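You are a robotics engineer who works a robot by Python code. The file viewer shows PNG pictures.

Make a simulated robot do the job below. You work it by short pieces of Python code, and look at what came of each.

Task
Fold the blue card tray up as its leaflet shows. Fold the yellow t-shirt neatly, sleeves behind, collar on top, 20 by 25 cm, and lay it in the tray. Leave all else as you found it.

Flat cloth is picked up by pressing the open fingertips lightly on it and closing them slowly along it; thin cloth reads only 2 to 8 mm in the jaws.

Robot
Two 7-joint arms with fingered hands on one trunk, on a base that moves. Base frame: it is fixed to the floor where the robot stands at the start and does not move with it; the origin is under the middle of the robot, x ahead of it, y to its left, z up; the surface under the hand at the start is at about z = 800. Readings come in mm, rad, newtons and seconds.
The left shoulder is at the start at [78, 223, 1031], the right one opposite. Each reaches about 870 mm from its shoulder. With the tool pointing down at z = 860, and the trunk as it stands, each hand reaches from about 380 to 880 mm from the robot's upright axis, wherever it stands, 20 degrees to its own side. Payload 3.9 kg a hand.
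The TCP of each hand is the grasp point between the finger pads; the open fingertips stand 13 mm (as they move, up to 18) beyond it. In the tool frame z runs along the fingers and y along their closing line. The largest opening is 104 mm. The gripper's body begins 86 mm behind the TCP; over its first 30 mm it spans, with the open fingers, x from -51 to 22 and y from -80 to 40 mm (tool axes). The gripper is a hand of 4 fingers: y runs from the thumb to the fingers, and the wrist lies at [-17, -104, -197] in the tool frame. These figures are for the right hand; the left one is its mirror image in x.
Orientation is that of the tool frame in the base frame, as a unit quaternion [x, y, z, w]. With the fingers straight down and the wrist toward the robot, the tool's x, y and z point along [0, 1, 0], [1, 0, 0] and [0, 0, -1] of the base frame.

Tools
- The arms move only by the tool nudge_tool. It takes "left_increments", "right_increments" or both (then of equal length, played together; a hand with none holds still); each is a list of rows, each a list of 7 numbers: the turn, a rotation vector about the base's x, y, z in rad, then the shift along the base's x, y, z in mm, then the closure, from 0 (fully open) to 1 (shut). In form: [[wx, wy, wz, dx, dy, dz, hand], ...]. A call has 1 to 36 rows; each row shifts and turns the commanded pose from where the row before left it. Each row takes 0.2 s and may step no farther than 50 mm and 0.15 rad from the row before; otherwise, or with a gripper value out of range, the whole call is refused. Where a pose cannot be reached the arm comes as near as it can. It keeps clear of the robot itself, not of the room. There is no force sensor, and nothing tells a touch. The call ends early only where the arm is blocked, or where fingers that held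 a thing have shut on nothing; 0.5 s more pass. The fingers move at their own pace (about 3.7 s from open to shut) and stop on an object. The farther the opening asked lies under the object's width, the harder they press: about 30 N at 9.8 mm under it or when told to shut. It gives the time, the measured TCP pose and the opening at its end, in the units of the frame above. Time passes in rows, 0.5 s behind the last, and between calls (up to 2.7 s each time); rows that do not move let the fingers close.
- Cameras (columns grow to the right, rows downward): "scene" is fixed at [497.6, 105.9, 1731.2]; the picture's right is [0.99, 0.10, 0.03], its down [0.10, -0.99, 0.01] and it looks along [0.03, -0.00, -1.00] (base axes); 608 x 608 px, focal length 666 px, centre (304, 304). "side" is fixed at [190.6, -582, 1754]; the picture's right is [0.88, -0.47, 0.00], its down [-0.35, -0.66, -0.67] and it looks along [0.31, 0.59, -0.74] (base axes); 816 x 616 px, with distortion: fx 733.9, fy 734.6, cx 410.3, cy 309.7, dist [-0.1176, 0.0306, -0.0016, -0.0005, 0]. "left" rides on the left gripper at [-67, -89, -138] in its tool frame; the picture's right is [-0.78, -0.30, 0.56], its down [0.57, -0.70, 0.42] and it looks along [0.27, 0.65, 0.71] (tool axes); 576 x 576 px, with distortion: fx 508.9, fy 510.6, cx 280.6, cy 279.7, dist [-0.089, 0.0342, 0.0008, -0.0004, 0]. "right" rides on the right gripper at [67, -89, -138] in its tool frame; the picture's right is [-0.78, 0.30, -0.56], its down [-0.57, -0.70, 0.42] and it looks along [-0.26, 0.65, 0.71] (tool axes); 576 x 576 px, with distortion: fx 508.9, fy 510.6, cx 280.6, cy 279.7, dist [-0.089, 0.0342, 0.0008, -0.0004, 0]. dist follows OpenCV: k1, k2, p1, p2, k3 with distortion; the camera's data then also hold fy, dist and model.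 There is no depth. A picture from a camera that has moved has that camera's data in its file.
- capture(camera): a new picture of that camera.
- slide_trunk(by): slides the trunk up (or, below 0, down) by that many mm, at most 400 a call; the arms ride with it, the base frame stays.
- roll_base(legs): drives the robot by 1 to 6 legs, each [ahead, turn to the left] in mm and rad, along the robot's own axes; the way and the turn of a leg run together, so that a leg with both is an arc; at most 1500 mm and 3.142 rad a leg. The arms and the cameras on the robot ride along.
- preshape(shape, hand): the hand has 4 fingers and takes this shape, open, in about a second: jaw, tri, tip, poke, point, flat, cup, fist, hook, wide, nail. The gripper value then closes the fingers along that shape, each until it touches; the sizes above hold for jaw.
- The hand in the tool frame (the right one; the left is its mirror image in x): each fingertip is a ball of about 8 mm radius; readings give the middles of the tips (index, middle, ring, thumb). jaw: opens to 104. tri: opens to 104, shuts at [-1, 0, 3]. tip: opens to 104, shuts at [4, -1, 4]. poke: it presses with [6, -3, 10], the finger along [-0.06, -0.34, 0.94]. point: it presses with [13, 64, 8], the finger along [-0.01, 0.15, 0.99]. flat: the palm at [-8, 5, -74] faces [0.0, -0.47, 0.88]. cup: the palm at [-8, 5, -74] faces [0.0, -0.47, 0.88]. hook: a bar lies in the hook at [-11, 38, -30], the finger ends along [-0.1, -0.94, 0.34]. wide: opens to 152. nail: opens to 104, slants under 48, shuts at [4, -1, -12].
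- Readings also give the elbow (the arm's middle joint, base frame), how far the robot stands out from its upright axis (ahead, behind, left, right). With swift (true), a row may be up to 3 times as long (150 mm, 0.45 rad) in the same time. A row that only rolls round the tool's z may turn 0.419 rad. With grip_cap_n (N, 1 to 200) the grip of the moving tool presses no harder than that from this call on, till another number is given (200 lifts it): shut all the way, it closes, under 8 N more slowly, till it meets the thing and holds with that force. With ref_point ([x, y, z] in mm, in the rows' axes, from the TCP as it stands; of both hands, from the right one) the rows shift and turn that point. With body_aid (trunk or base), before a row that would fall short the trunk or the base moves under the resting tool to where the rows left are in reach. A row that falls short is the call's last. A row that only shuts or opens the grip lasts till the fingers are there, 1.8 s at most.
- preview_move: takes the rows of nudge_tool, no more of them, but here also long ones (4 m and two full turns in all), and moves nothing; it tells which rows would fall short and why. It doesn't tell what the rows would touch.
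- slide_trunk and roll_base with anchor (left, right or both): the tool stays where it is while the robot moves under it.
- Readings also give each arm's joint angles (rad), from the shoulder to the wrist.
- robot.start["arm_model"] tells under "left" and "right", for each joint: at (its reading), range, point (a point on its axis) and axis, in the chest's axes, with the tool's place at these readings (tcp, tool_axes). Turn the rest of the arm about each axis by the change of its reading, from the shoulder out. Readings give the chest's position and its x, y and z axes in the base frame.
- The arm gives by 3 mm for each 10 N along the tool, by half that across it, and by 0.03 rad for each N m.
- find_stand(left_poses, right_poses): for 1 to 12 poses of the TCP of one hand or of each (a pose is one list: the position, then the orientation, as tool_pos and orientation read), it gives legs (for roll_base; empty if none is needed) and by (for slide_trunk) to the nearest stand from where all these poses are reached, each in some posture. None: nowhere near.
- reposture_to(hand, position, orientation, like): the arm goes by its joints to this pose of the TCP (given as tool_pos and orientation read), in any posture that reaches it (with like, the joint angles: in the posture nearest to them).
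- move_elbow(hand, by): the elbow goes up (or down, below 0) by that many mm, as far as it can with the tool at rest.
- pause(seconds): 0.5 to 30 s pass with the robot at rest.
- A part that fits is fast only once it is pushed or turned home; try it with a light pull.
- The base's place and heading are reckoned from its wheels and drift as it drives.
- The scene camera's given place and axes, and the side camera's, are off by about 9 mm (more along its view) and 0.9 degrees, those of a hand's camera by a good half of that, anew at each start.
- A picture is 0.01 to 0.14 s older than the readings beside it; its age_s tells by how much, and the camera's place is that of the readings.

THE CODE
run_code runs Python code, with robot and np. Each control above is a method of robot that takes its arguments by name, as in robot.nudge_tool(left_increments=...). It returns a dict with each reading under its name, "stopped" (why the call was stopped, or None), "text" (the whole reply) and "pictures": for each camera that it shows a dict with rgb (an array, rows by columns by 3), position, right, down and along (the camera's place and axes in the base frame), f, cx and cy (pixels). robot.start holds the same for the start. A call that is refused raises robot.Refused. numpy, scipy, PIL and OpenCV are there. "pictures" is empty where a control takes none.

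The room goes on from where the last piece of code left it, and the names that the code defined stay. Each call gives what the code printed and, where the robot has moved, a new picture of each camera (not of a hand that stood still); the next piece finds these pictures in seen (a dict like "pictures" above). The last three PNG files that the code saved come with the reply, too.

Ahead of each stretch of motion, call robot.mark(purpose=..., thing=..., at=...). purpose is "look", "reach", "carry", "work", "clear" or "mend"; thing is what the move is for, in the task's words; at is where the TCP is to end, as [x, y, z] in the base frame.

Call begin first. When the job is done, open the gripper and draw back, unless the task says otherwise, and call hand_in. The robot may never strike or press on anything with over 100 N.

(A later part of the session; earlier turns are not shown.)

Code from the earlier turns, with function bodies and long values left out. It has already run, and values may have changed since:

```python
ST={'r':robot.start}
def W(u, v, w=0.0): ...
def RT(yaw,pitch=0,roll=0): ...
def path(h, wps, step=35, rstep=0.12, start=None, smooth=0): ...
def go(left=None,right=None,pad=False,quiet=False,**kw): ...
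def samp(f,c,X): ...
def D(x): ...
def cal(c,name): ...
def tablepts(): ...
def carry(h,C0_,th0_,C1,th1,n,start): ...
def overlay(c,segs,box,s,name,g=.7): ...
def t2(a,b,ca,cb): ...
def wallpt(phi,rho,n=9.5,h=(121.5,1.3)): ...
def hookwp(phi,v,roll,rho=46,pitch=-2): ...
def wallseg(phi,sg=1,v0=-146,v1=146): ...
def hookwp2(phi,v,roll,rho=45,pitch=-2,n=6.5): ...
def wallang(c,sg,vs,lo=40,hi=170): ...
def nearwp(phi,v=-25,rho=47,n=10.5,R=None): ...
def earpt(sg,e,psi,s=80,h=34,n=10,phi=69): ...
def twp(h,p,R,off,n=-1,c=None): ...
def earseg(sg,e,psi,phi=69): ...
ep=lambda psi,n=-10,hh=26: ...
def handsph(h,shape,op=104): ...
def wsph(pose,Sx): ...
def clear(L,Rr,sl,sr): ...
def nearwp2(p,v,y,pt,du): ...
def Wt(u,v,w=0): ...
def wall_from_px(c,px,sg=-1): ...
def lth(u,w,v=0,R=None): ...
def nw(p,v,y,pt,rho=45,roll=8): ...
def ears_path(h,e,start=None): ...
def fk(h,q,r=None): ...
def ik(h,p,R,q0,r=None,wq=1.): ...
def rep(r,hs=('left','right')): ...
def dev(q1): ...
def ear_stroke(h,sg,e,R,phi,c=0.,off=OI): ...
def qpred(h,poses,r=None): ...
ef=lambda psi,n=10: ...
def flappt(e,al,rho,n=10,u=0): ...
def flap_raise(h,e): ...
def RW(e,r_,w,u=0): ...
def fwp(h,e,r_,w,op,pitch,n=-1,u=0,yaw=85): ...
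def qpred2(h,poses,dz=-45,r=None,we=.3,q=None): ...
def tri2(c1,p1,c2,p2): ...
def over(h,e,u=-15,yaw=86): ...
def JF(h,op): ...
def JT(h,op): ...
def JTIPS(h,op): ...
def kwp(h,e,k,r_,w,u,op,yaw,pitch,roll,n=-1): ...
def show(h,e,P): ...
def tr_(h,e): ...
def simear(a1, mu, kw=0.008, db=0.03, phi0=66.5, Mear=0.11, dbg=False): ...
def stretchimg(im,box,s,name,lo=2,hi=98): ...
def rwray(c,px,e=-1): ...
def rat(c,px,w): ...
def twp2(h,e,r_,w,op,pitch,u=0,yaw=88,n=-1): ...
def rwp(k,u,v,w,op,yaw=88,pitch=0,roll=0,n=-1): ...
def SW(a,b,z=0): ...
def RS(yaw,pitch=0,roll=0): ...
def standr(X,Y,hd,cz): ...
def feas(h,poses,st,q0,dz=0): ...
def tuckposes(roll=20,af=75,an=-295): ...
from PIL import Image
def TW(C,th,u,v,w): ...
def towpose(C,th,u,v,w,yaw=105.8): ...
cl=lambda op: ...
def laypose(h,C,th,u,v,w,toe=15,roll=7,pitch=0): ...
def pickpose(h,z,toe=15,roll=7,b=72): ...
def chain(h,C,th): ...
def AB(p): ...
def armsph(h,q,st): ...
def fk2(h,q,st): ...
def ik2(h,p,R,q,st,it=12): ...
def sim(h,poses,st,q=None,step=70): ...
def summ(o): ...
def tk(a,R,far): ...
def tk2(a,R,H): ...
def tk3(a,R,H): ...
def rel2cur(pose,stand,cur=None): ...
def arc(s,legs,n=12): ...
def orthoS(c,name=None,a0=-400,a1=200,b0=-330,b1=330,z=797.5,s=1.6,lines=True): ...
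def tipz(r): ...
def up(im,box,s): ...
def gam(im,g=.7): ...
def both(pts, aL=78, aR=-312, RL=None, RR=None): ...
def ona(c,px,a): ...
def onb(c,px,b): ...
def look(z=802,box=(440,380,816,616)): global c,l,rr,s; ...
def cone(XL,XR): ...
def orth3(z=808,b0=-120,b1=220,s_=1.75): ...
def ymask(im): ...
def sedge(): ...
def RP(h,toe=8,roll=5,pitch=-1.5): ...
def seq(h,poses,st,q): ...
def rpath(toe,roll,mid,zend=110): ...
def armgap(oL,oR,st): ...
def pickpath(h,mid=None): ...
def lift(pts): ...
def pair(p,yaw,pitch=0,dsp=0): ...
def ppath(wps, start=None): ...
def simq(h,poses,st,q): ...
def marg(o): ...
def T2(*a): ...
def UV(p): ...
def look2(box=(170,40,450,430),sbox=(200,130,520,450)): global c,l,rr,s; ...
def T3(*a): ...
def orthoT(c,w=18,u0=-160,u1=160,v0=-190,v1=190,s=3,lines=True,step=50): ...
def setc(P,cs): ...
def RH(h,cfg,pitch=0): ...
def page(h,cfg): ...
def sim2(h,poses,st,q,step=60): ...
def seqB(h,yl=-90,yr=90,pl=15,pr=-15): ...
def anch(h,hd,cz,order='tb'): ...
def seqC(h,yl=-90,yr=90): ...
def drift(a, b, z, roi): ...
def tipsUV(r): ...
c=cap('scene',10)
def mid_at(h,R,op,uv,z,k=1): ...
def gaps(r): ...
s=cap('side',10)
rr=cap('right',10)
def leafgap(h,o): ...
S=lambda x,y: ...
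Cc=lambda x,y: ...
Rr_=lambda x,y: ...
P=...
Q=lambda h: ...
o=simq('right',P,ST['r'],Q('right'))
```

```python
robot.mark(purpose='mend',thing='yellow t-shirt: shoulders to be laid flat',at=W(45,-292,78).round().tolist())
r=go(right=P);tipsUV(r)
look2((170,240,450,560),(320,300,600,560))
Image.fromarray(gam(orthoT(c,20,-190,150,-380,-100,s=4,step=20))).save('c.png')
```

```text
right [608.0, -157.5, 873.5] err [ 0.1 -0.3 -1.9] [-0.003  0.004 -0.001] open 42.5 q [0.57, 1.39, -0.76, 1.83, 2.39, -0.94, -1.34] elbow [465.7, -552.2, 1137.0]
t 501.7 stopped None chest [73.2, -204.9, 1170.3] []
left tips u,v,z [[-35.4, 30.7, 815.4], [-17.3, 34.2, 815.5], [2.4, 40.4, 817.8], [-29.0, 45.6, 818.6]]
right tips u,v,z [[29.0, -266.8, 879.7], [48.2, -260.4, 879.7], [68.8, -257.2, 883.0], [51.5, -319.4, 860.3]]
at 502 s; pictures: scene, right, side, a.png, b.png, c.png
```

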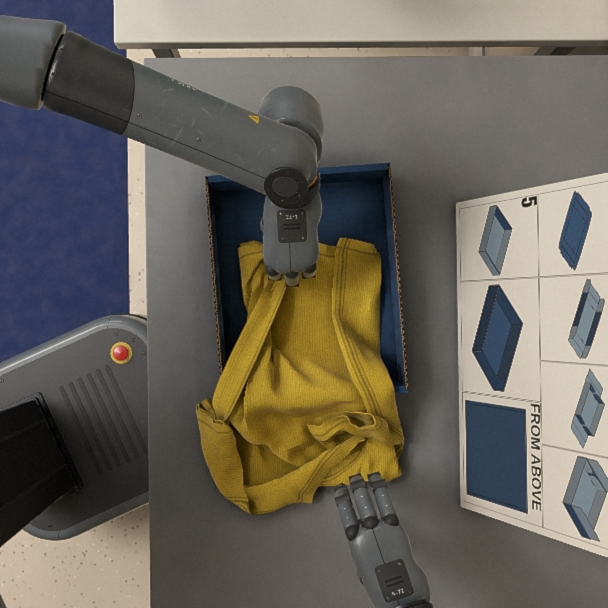

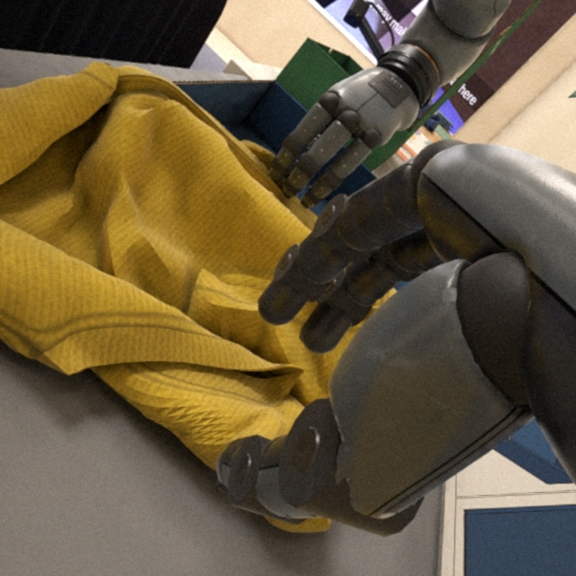

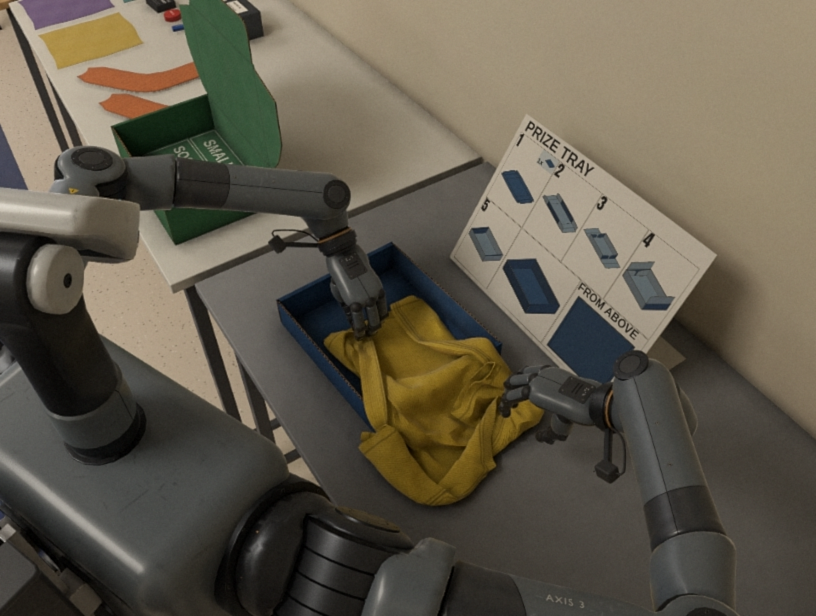

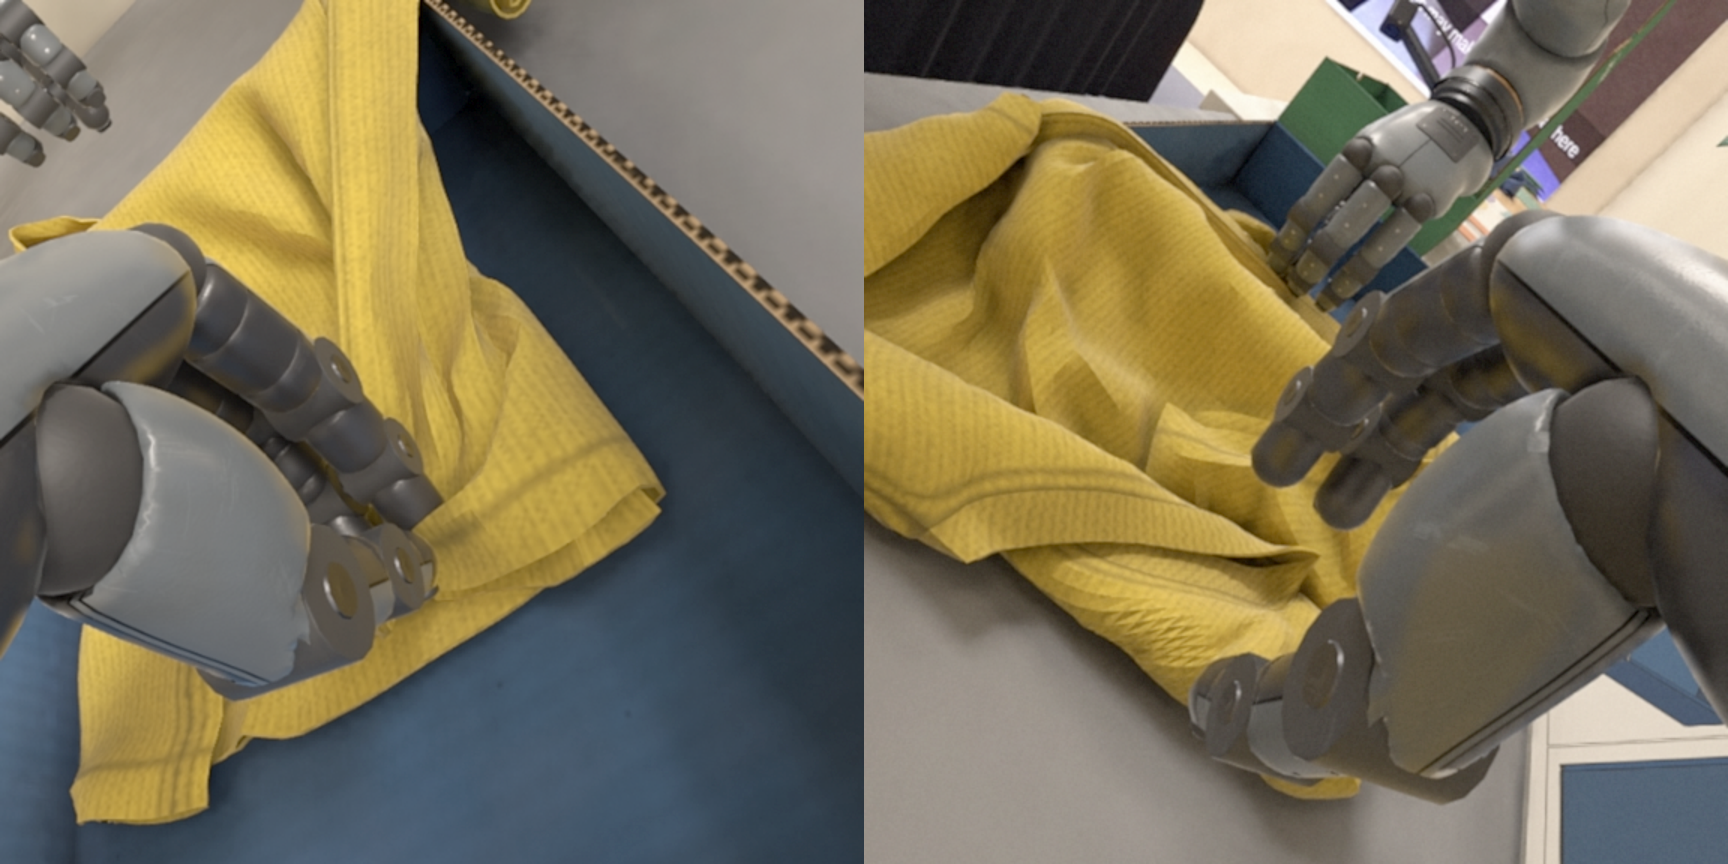

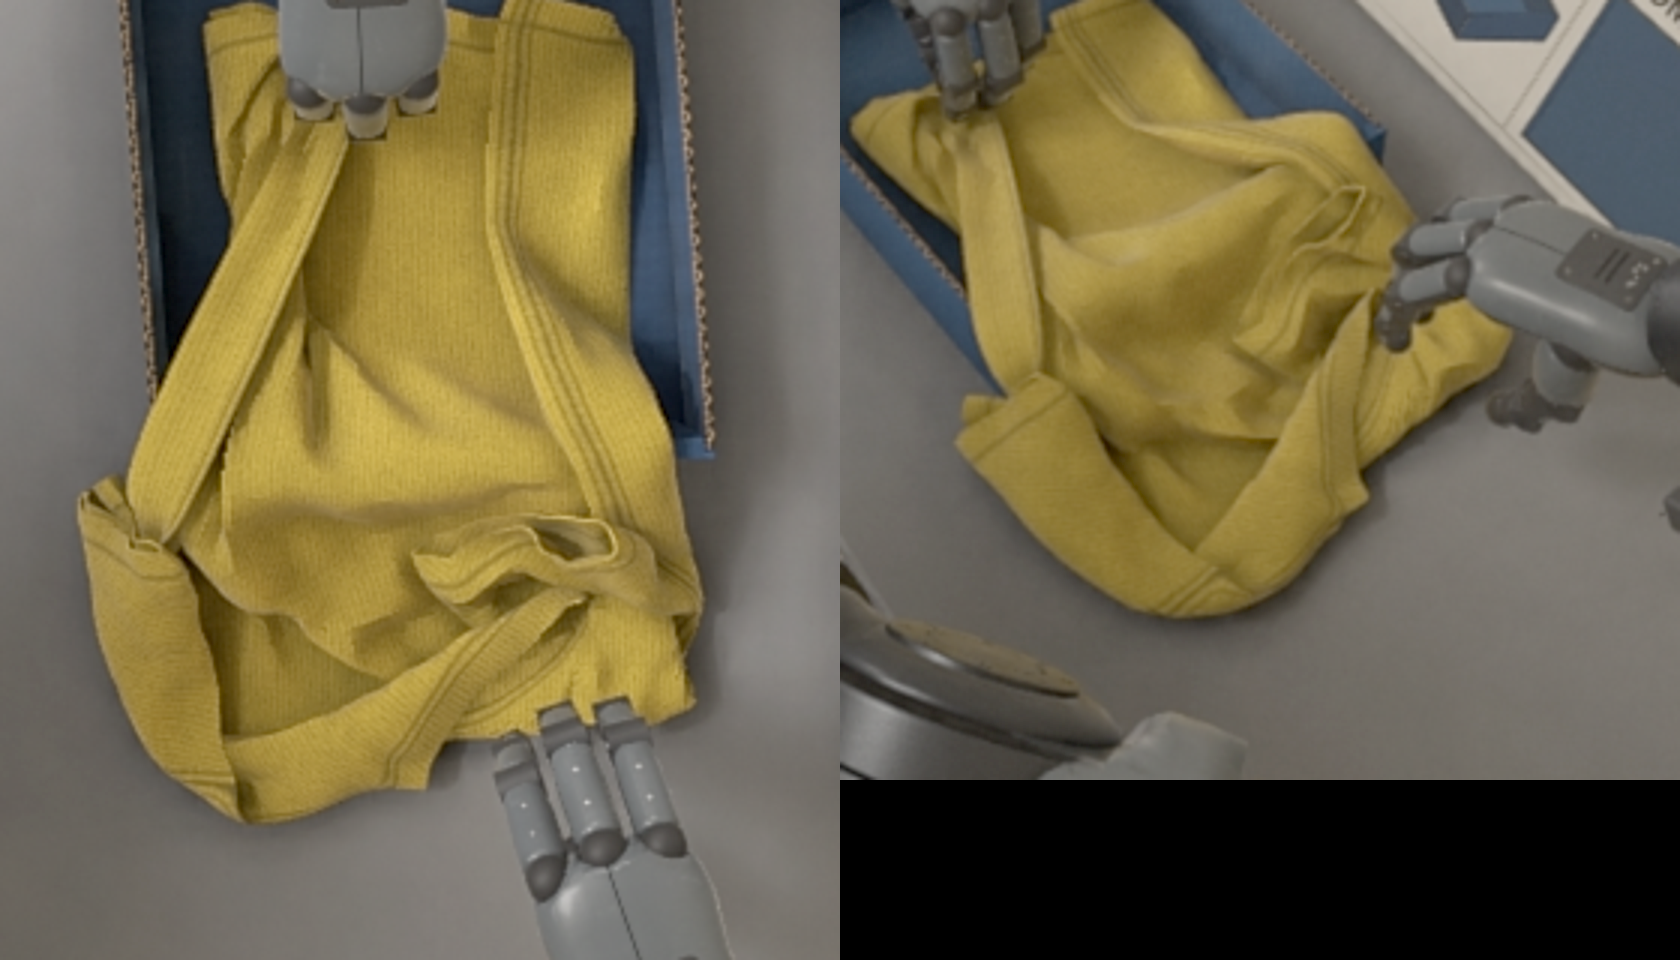

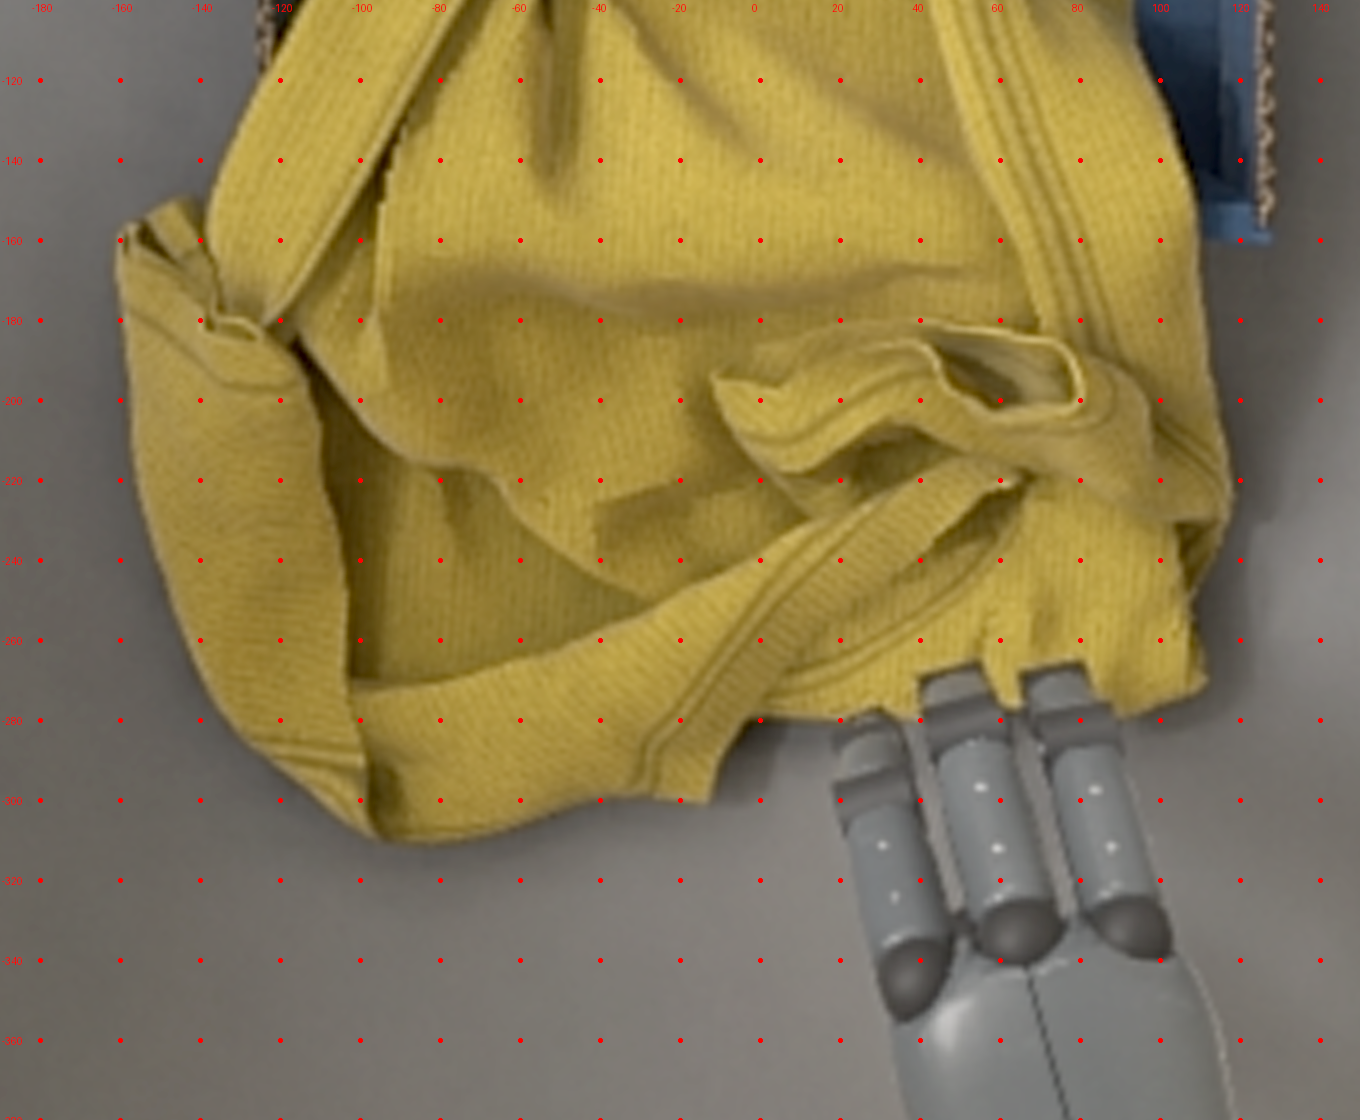

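```python
ims=[gam(orthoT(c,20,-50,80,-320,-200,s=6,step=10))]+[gam(orthoT(rr,w,-50,80,-320,-200,s=6,step=10)) for w in (14,20,26)]
Image.fromarray(np.vstack([np.hstack(ims[:2]),np.hstack(ims[2:])])).save('a.png')
```

```text
at 502 s; pictures: a.png
```

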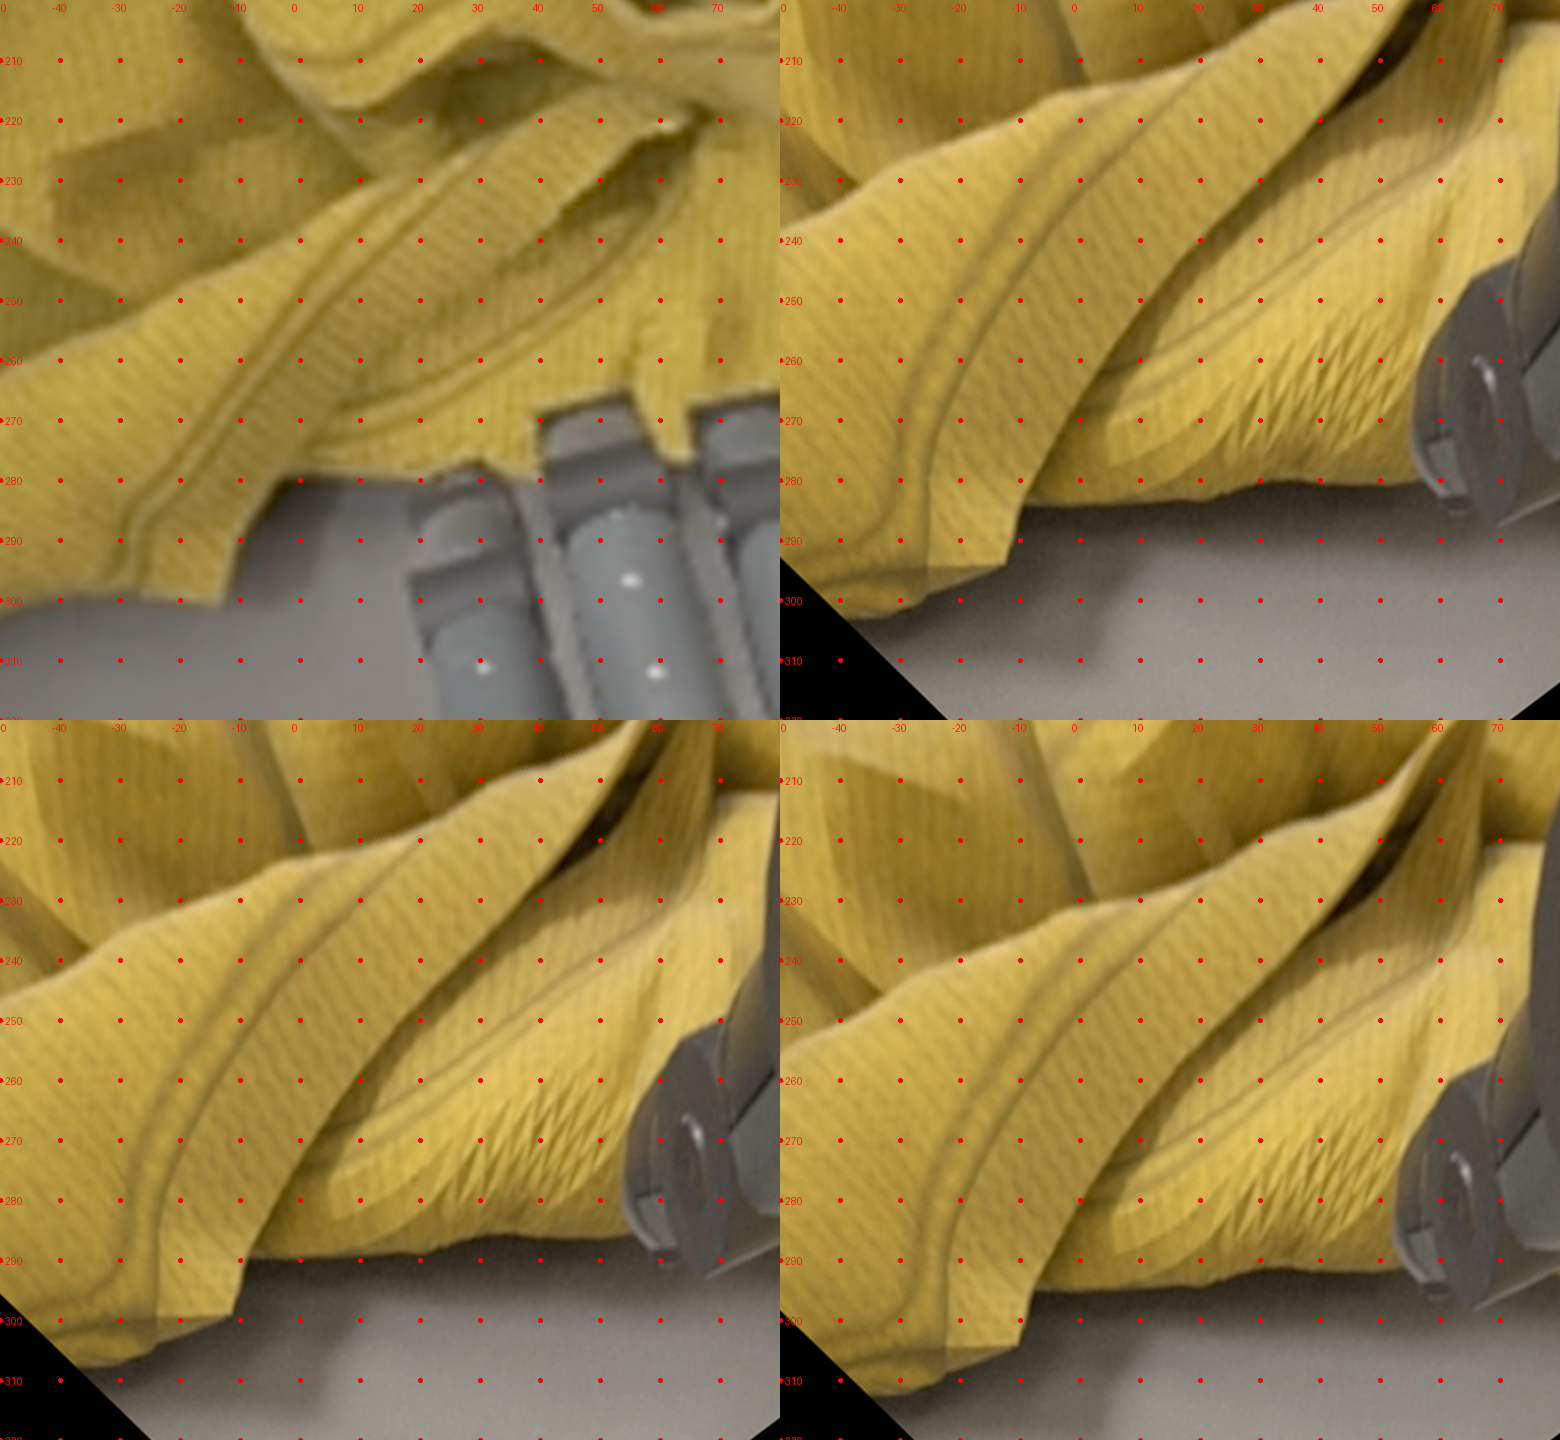

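```python
R=RT(135,-15);th=(15,-269);zt=797.4+21
p0=mid_at('right',R,23,th,zt,3)
P=path('right',[(p0+[0,0,26],R,cl(23),-5),(p0,R,cl(23),9)])
st=P[-1]
for op in (19,15,11,7,3,0): P.append([mid_at('right',R,max(op,3),th,zt,3),R,cl(op)])
P+= [P[-1]]*2
pe=P[-1][0]
P+=path('right',[(pe+W(4,-8,16)-W(0,0,0),R,1,7)],start=P[-1])
robot.mark(purpose='mend',thing='yellow t-shirt: pinch the back neckband',at=pe.round().tolist())
r=go(right=P);tipsUV(r);gaps(r)
look2((170,240,450,560),(320,300,600,560))
```

```text
right [574.6, -141.7, 836.8] err [ 0.5 -0.6 -2.2] [-0.003 -0.003  0.004] open 8.6 q [0.74, 1.13, -0.88, 1.67, 2.21, -1.34, -1.54] elbow [500.0, -489.9, 1097.1]
t 505.9 stopped None chest [73.1, -204.9, 1169.9] []
left tips u,v,z [[-35.4, 30.7, 815.4], [-17.3, 34.2, 815.5], [2.4, 40.4, 817.8], [-29.0, 45.6, 818.6]]
right tips u,v,z [[1.5, -270.4, 836.3], [14.7, -256.8, 837.3], [31.2, -246.2, 837.4], [17.5, -276.9, 834.6]]
left gaps [0.5 0.6] 2.9
right gaps [1.4 4.5] 8.6
at 506 s; pictures: scene, right, side, a.png, b.png
```

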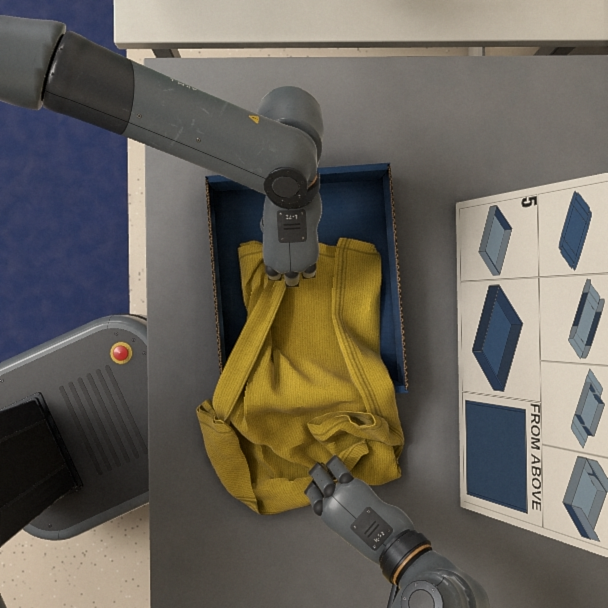

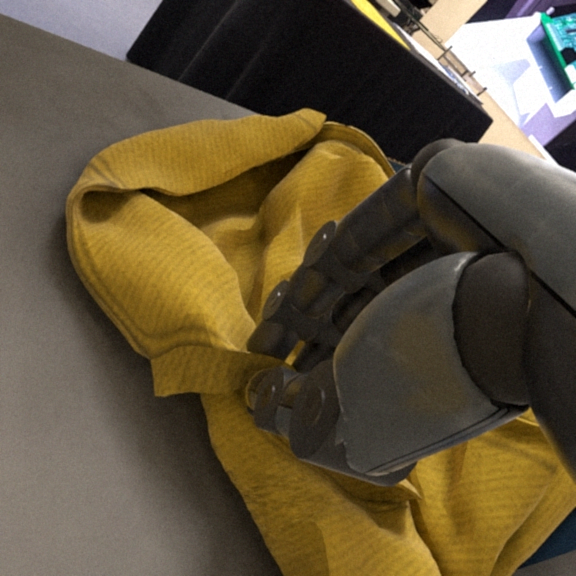

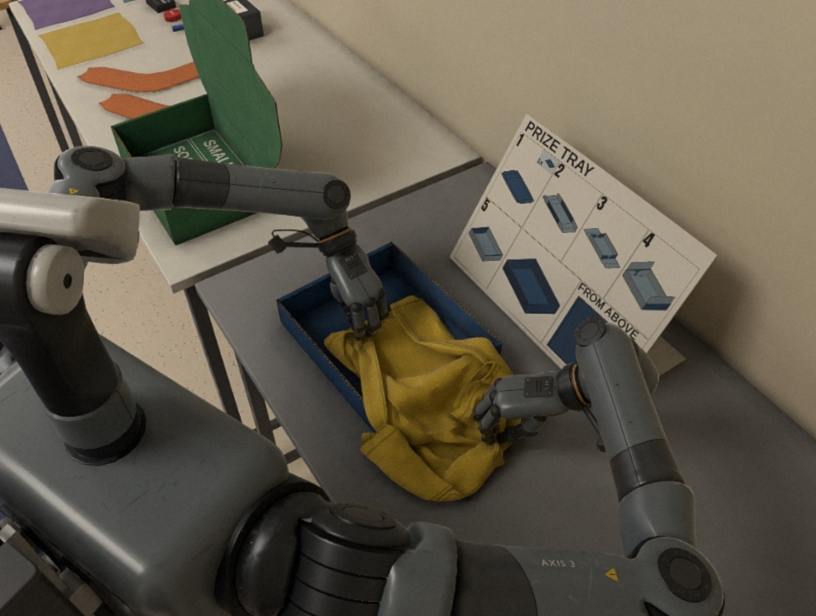

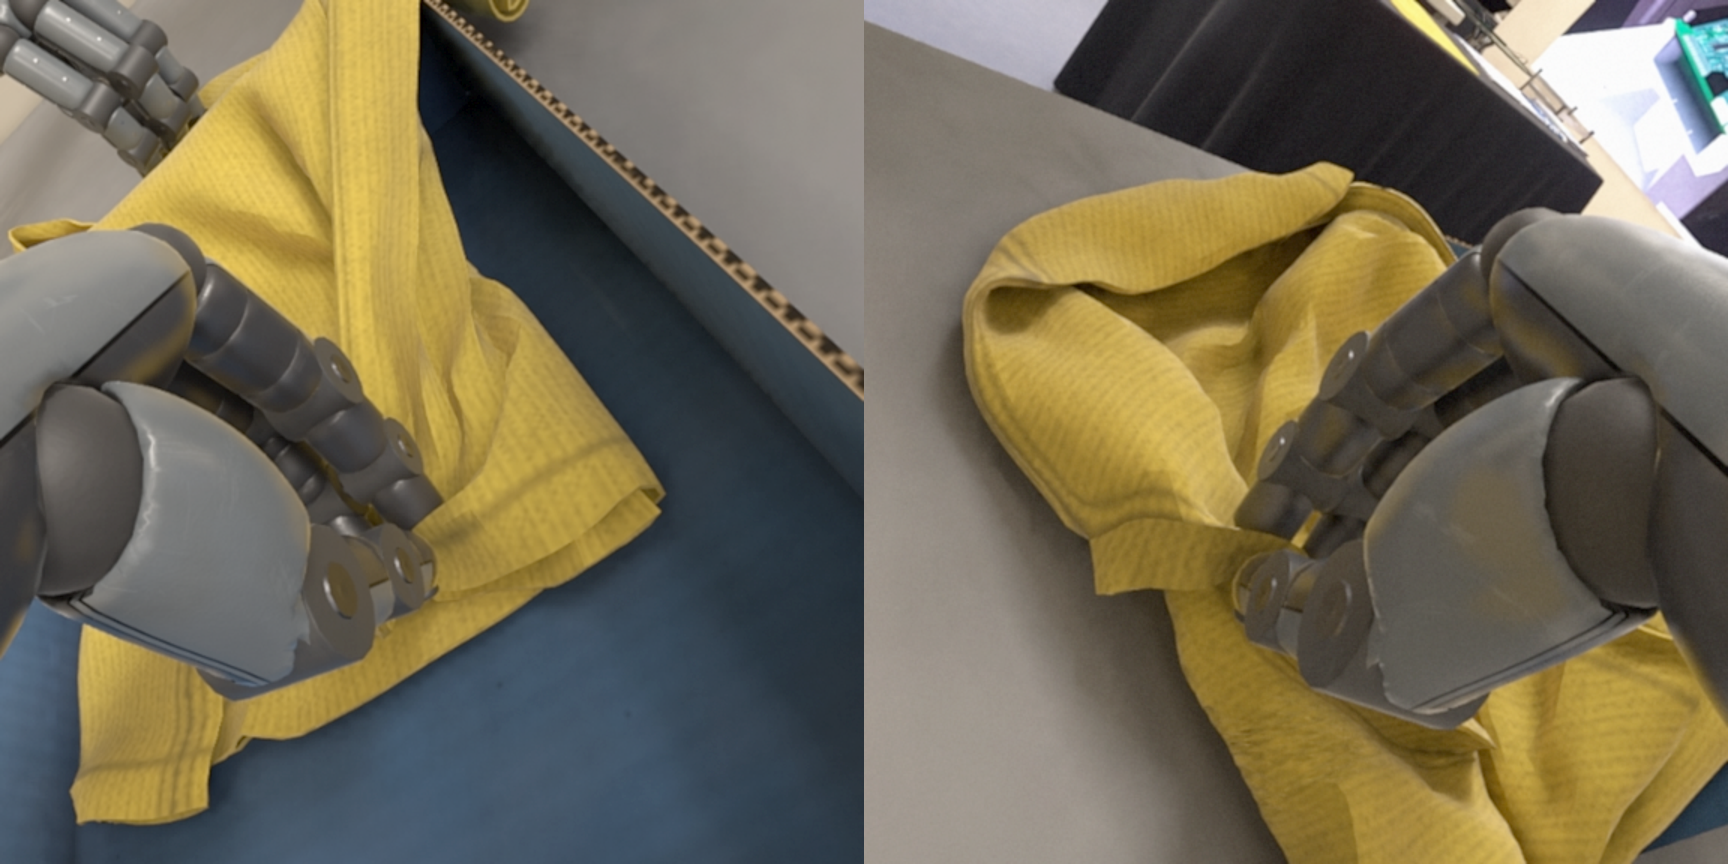

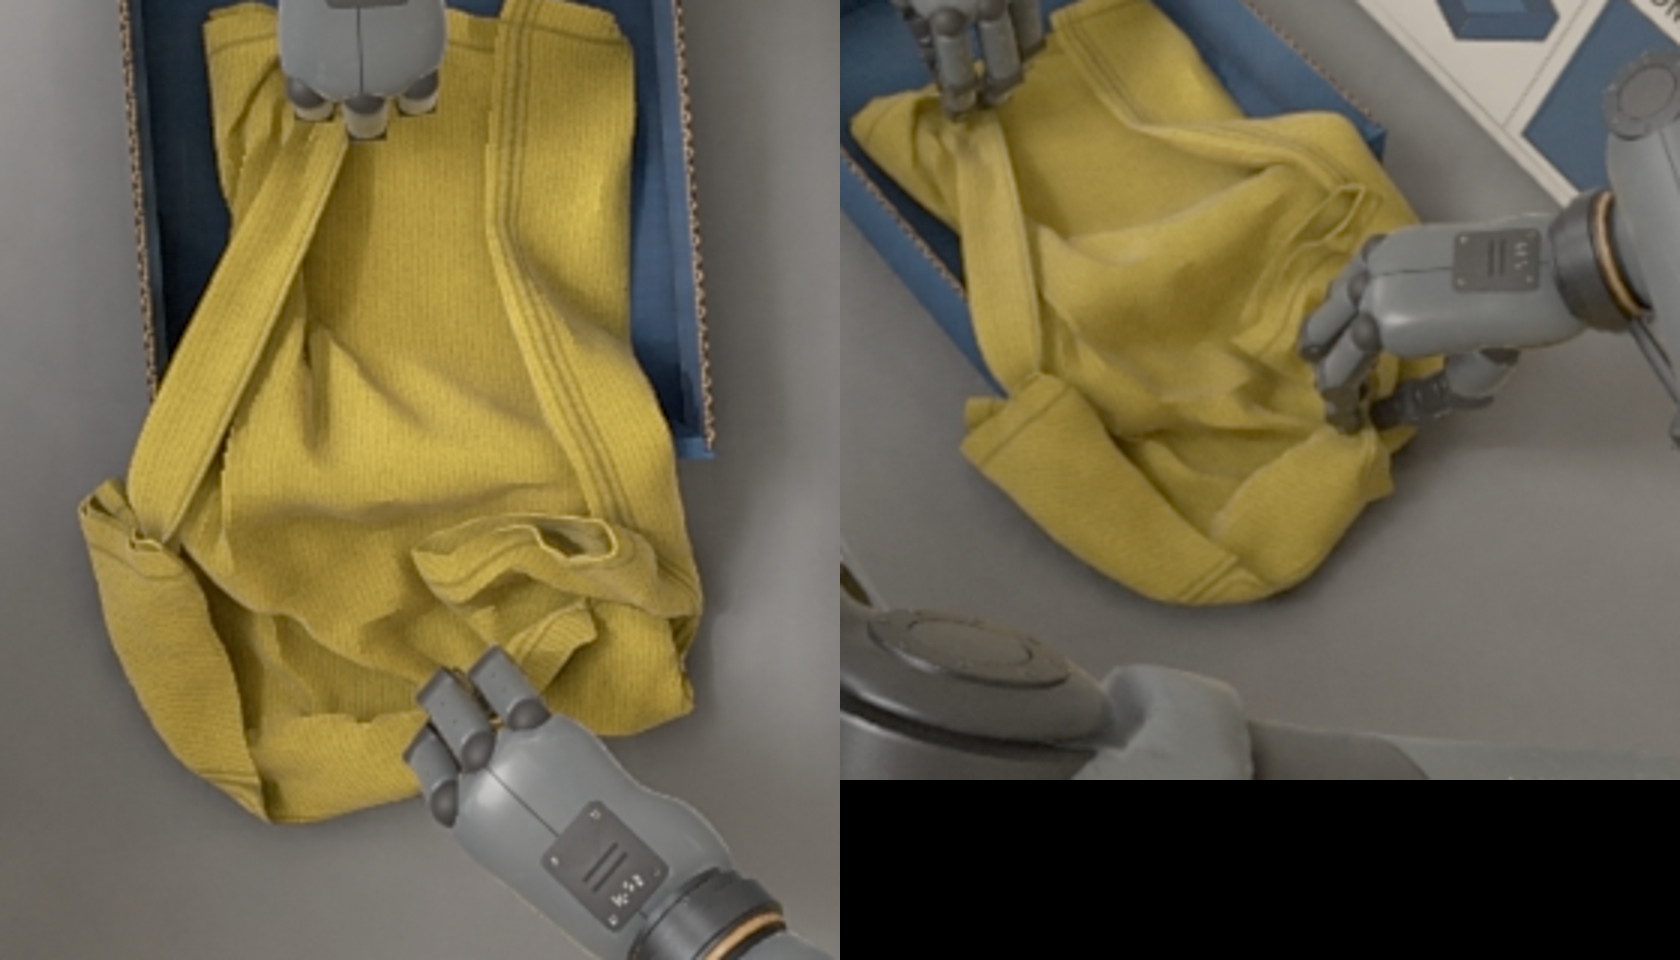

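```python
P=path('right',[(W(0,-300,42),RT(115,-15),1,12),(W(-14,-332,36),RT(95,-15),1,12)])
robot.mark(purpose='mend',thing='yellow t-shirt: draw the shoulders flat',at=W(-14,-332,36).round().tolist())
r=go(right=P);gaps(r)
look2((170,240,450,600),(320,300,620,600))
```

```text
right [554.0, -205.6, 832.0] err [-0.6 -1.  -1.4] [0.    0.002 0.001] open 8.5 q [0.36, 1.63, -0.78, 2.13, 2.37, -0.6, -1.31] elbow [428.0, -590.8, 1181.0]
t 507.7 stopped None chest [72.9, -204.9, 1171.3] []
left gaps [0.5 0.6] 2.9
right gaps [1.4 4.5] 8.5
at 508 s; pictures: scene, right, side, a.png, b.png
```

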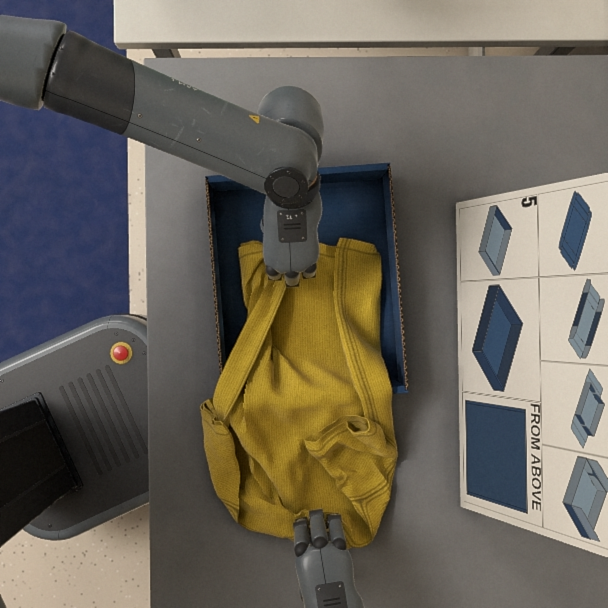

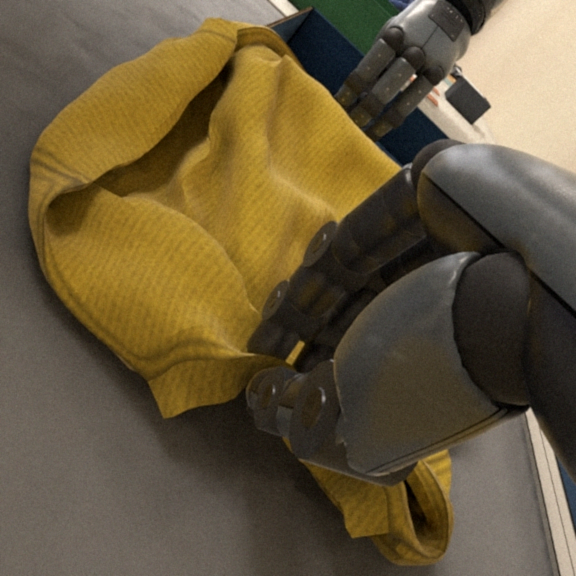

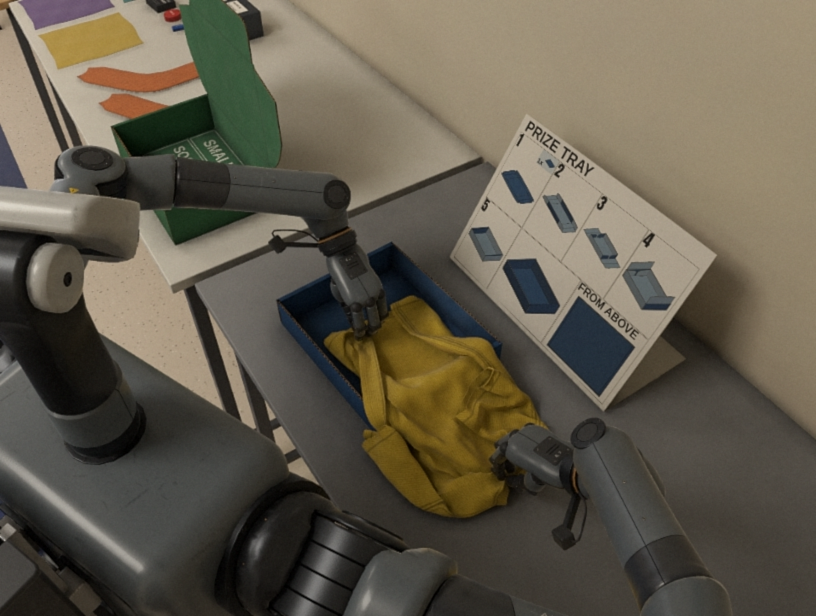

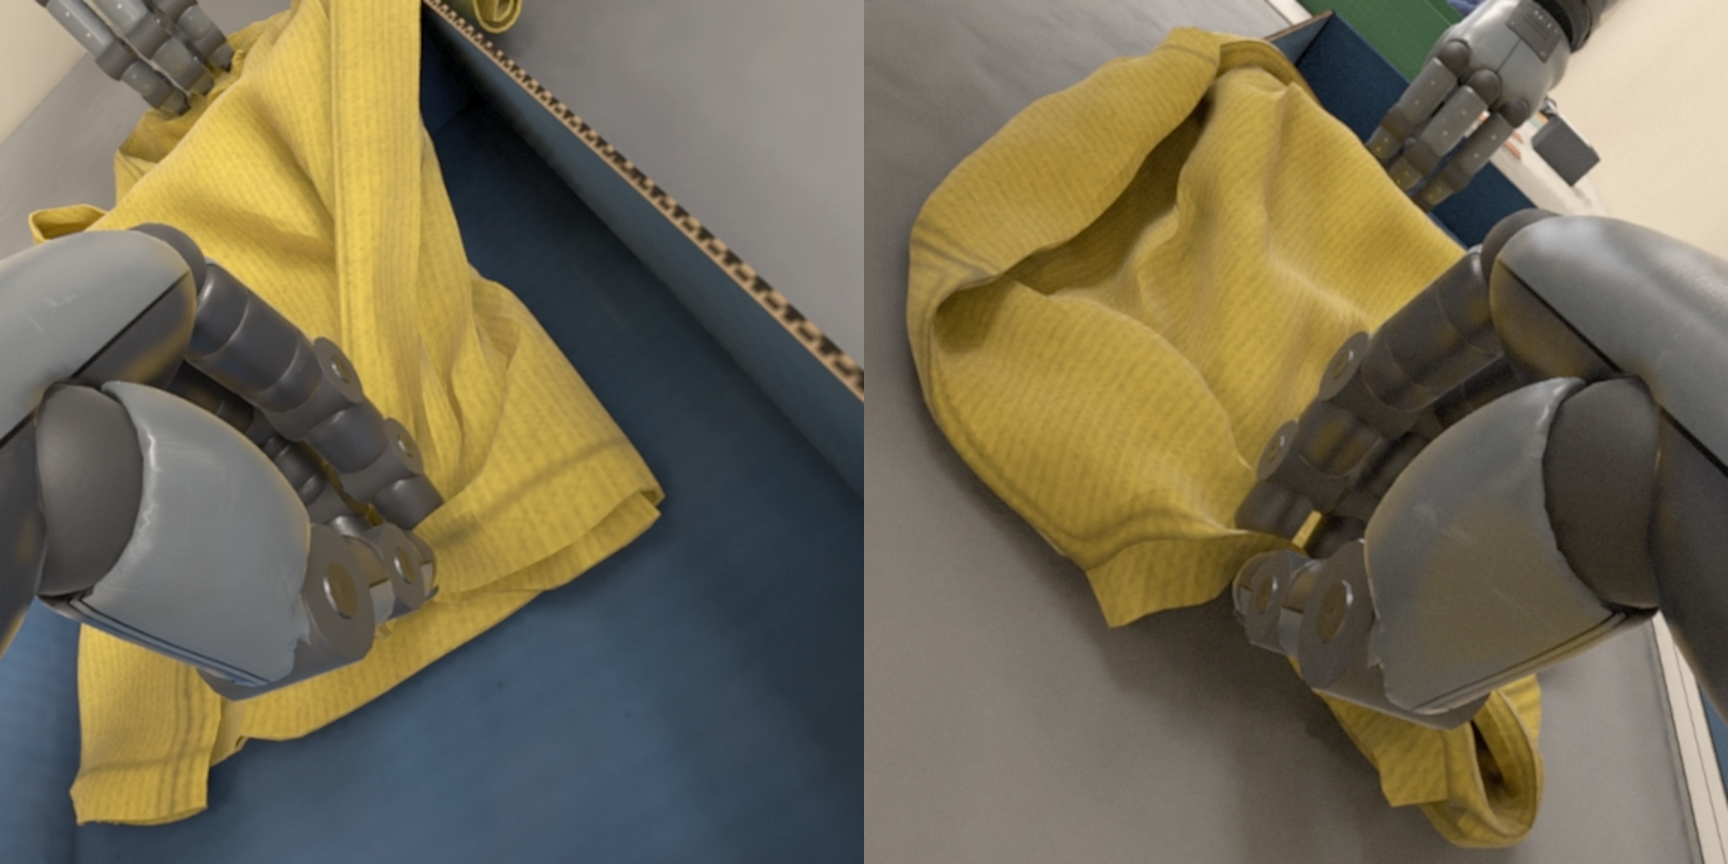

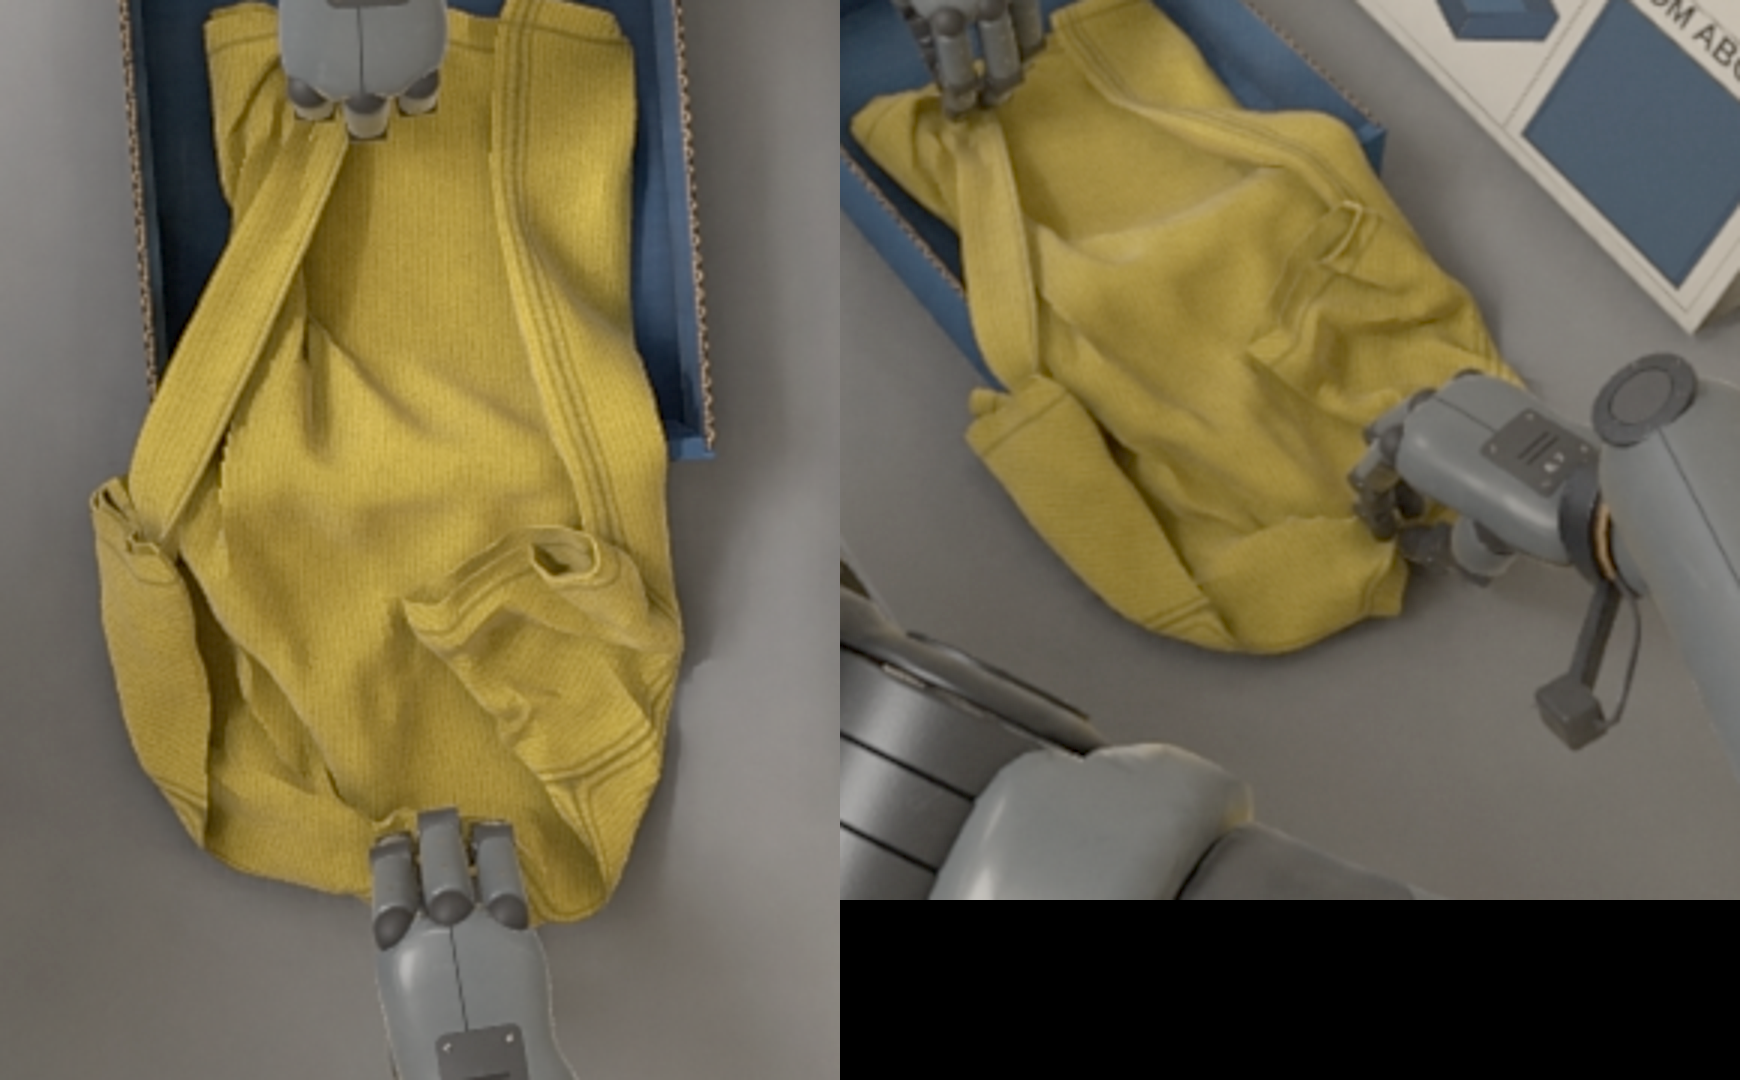

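```python
A=orthoT(c,15,-190,150,-400,100,s=2.6,step=20)
B=orthoT(rr,15,-190,150,-400,100,s=2.6,step=20)
Image.fromarray(gam(np.hstack([A,B]))).save('a.png');tipsUV(r)
Image.fromarray(gam(up(rr['rgb'],(100,250,480,576),3.5))).save('b.png')
```

```text
left tips u,v,z [[-35.5, 30.6, 815.5], [-17.4, 34.1, 815.6], [2.3, 40.3, 817.9], [-29.1, 45.5, 818.7]]
right tips u,v,z [[-23.1, -323.4, 831.6], [-4.3, -321.6, 832.5], [15.2, -324.1, 832.6], [-15.1, -338.7, 829.7]]
at 508 s; pictures: a.png, b.png
```

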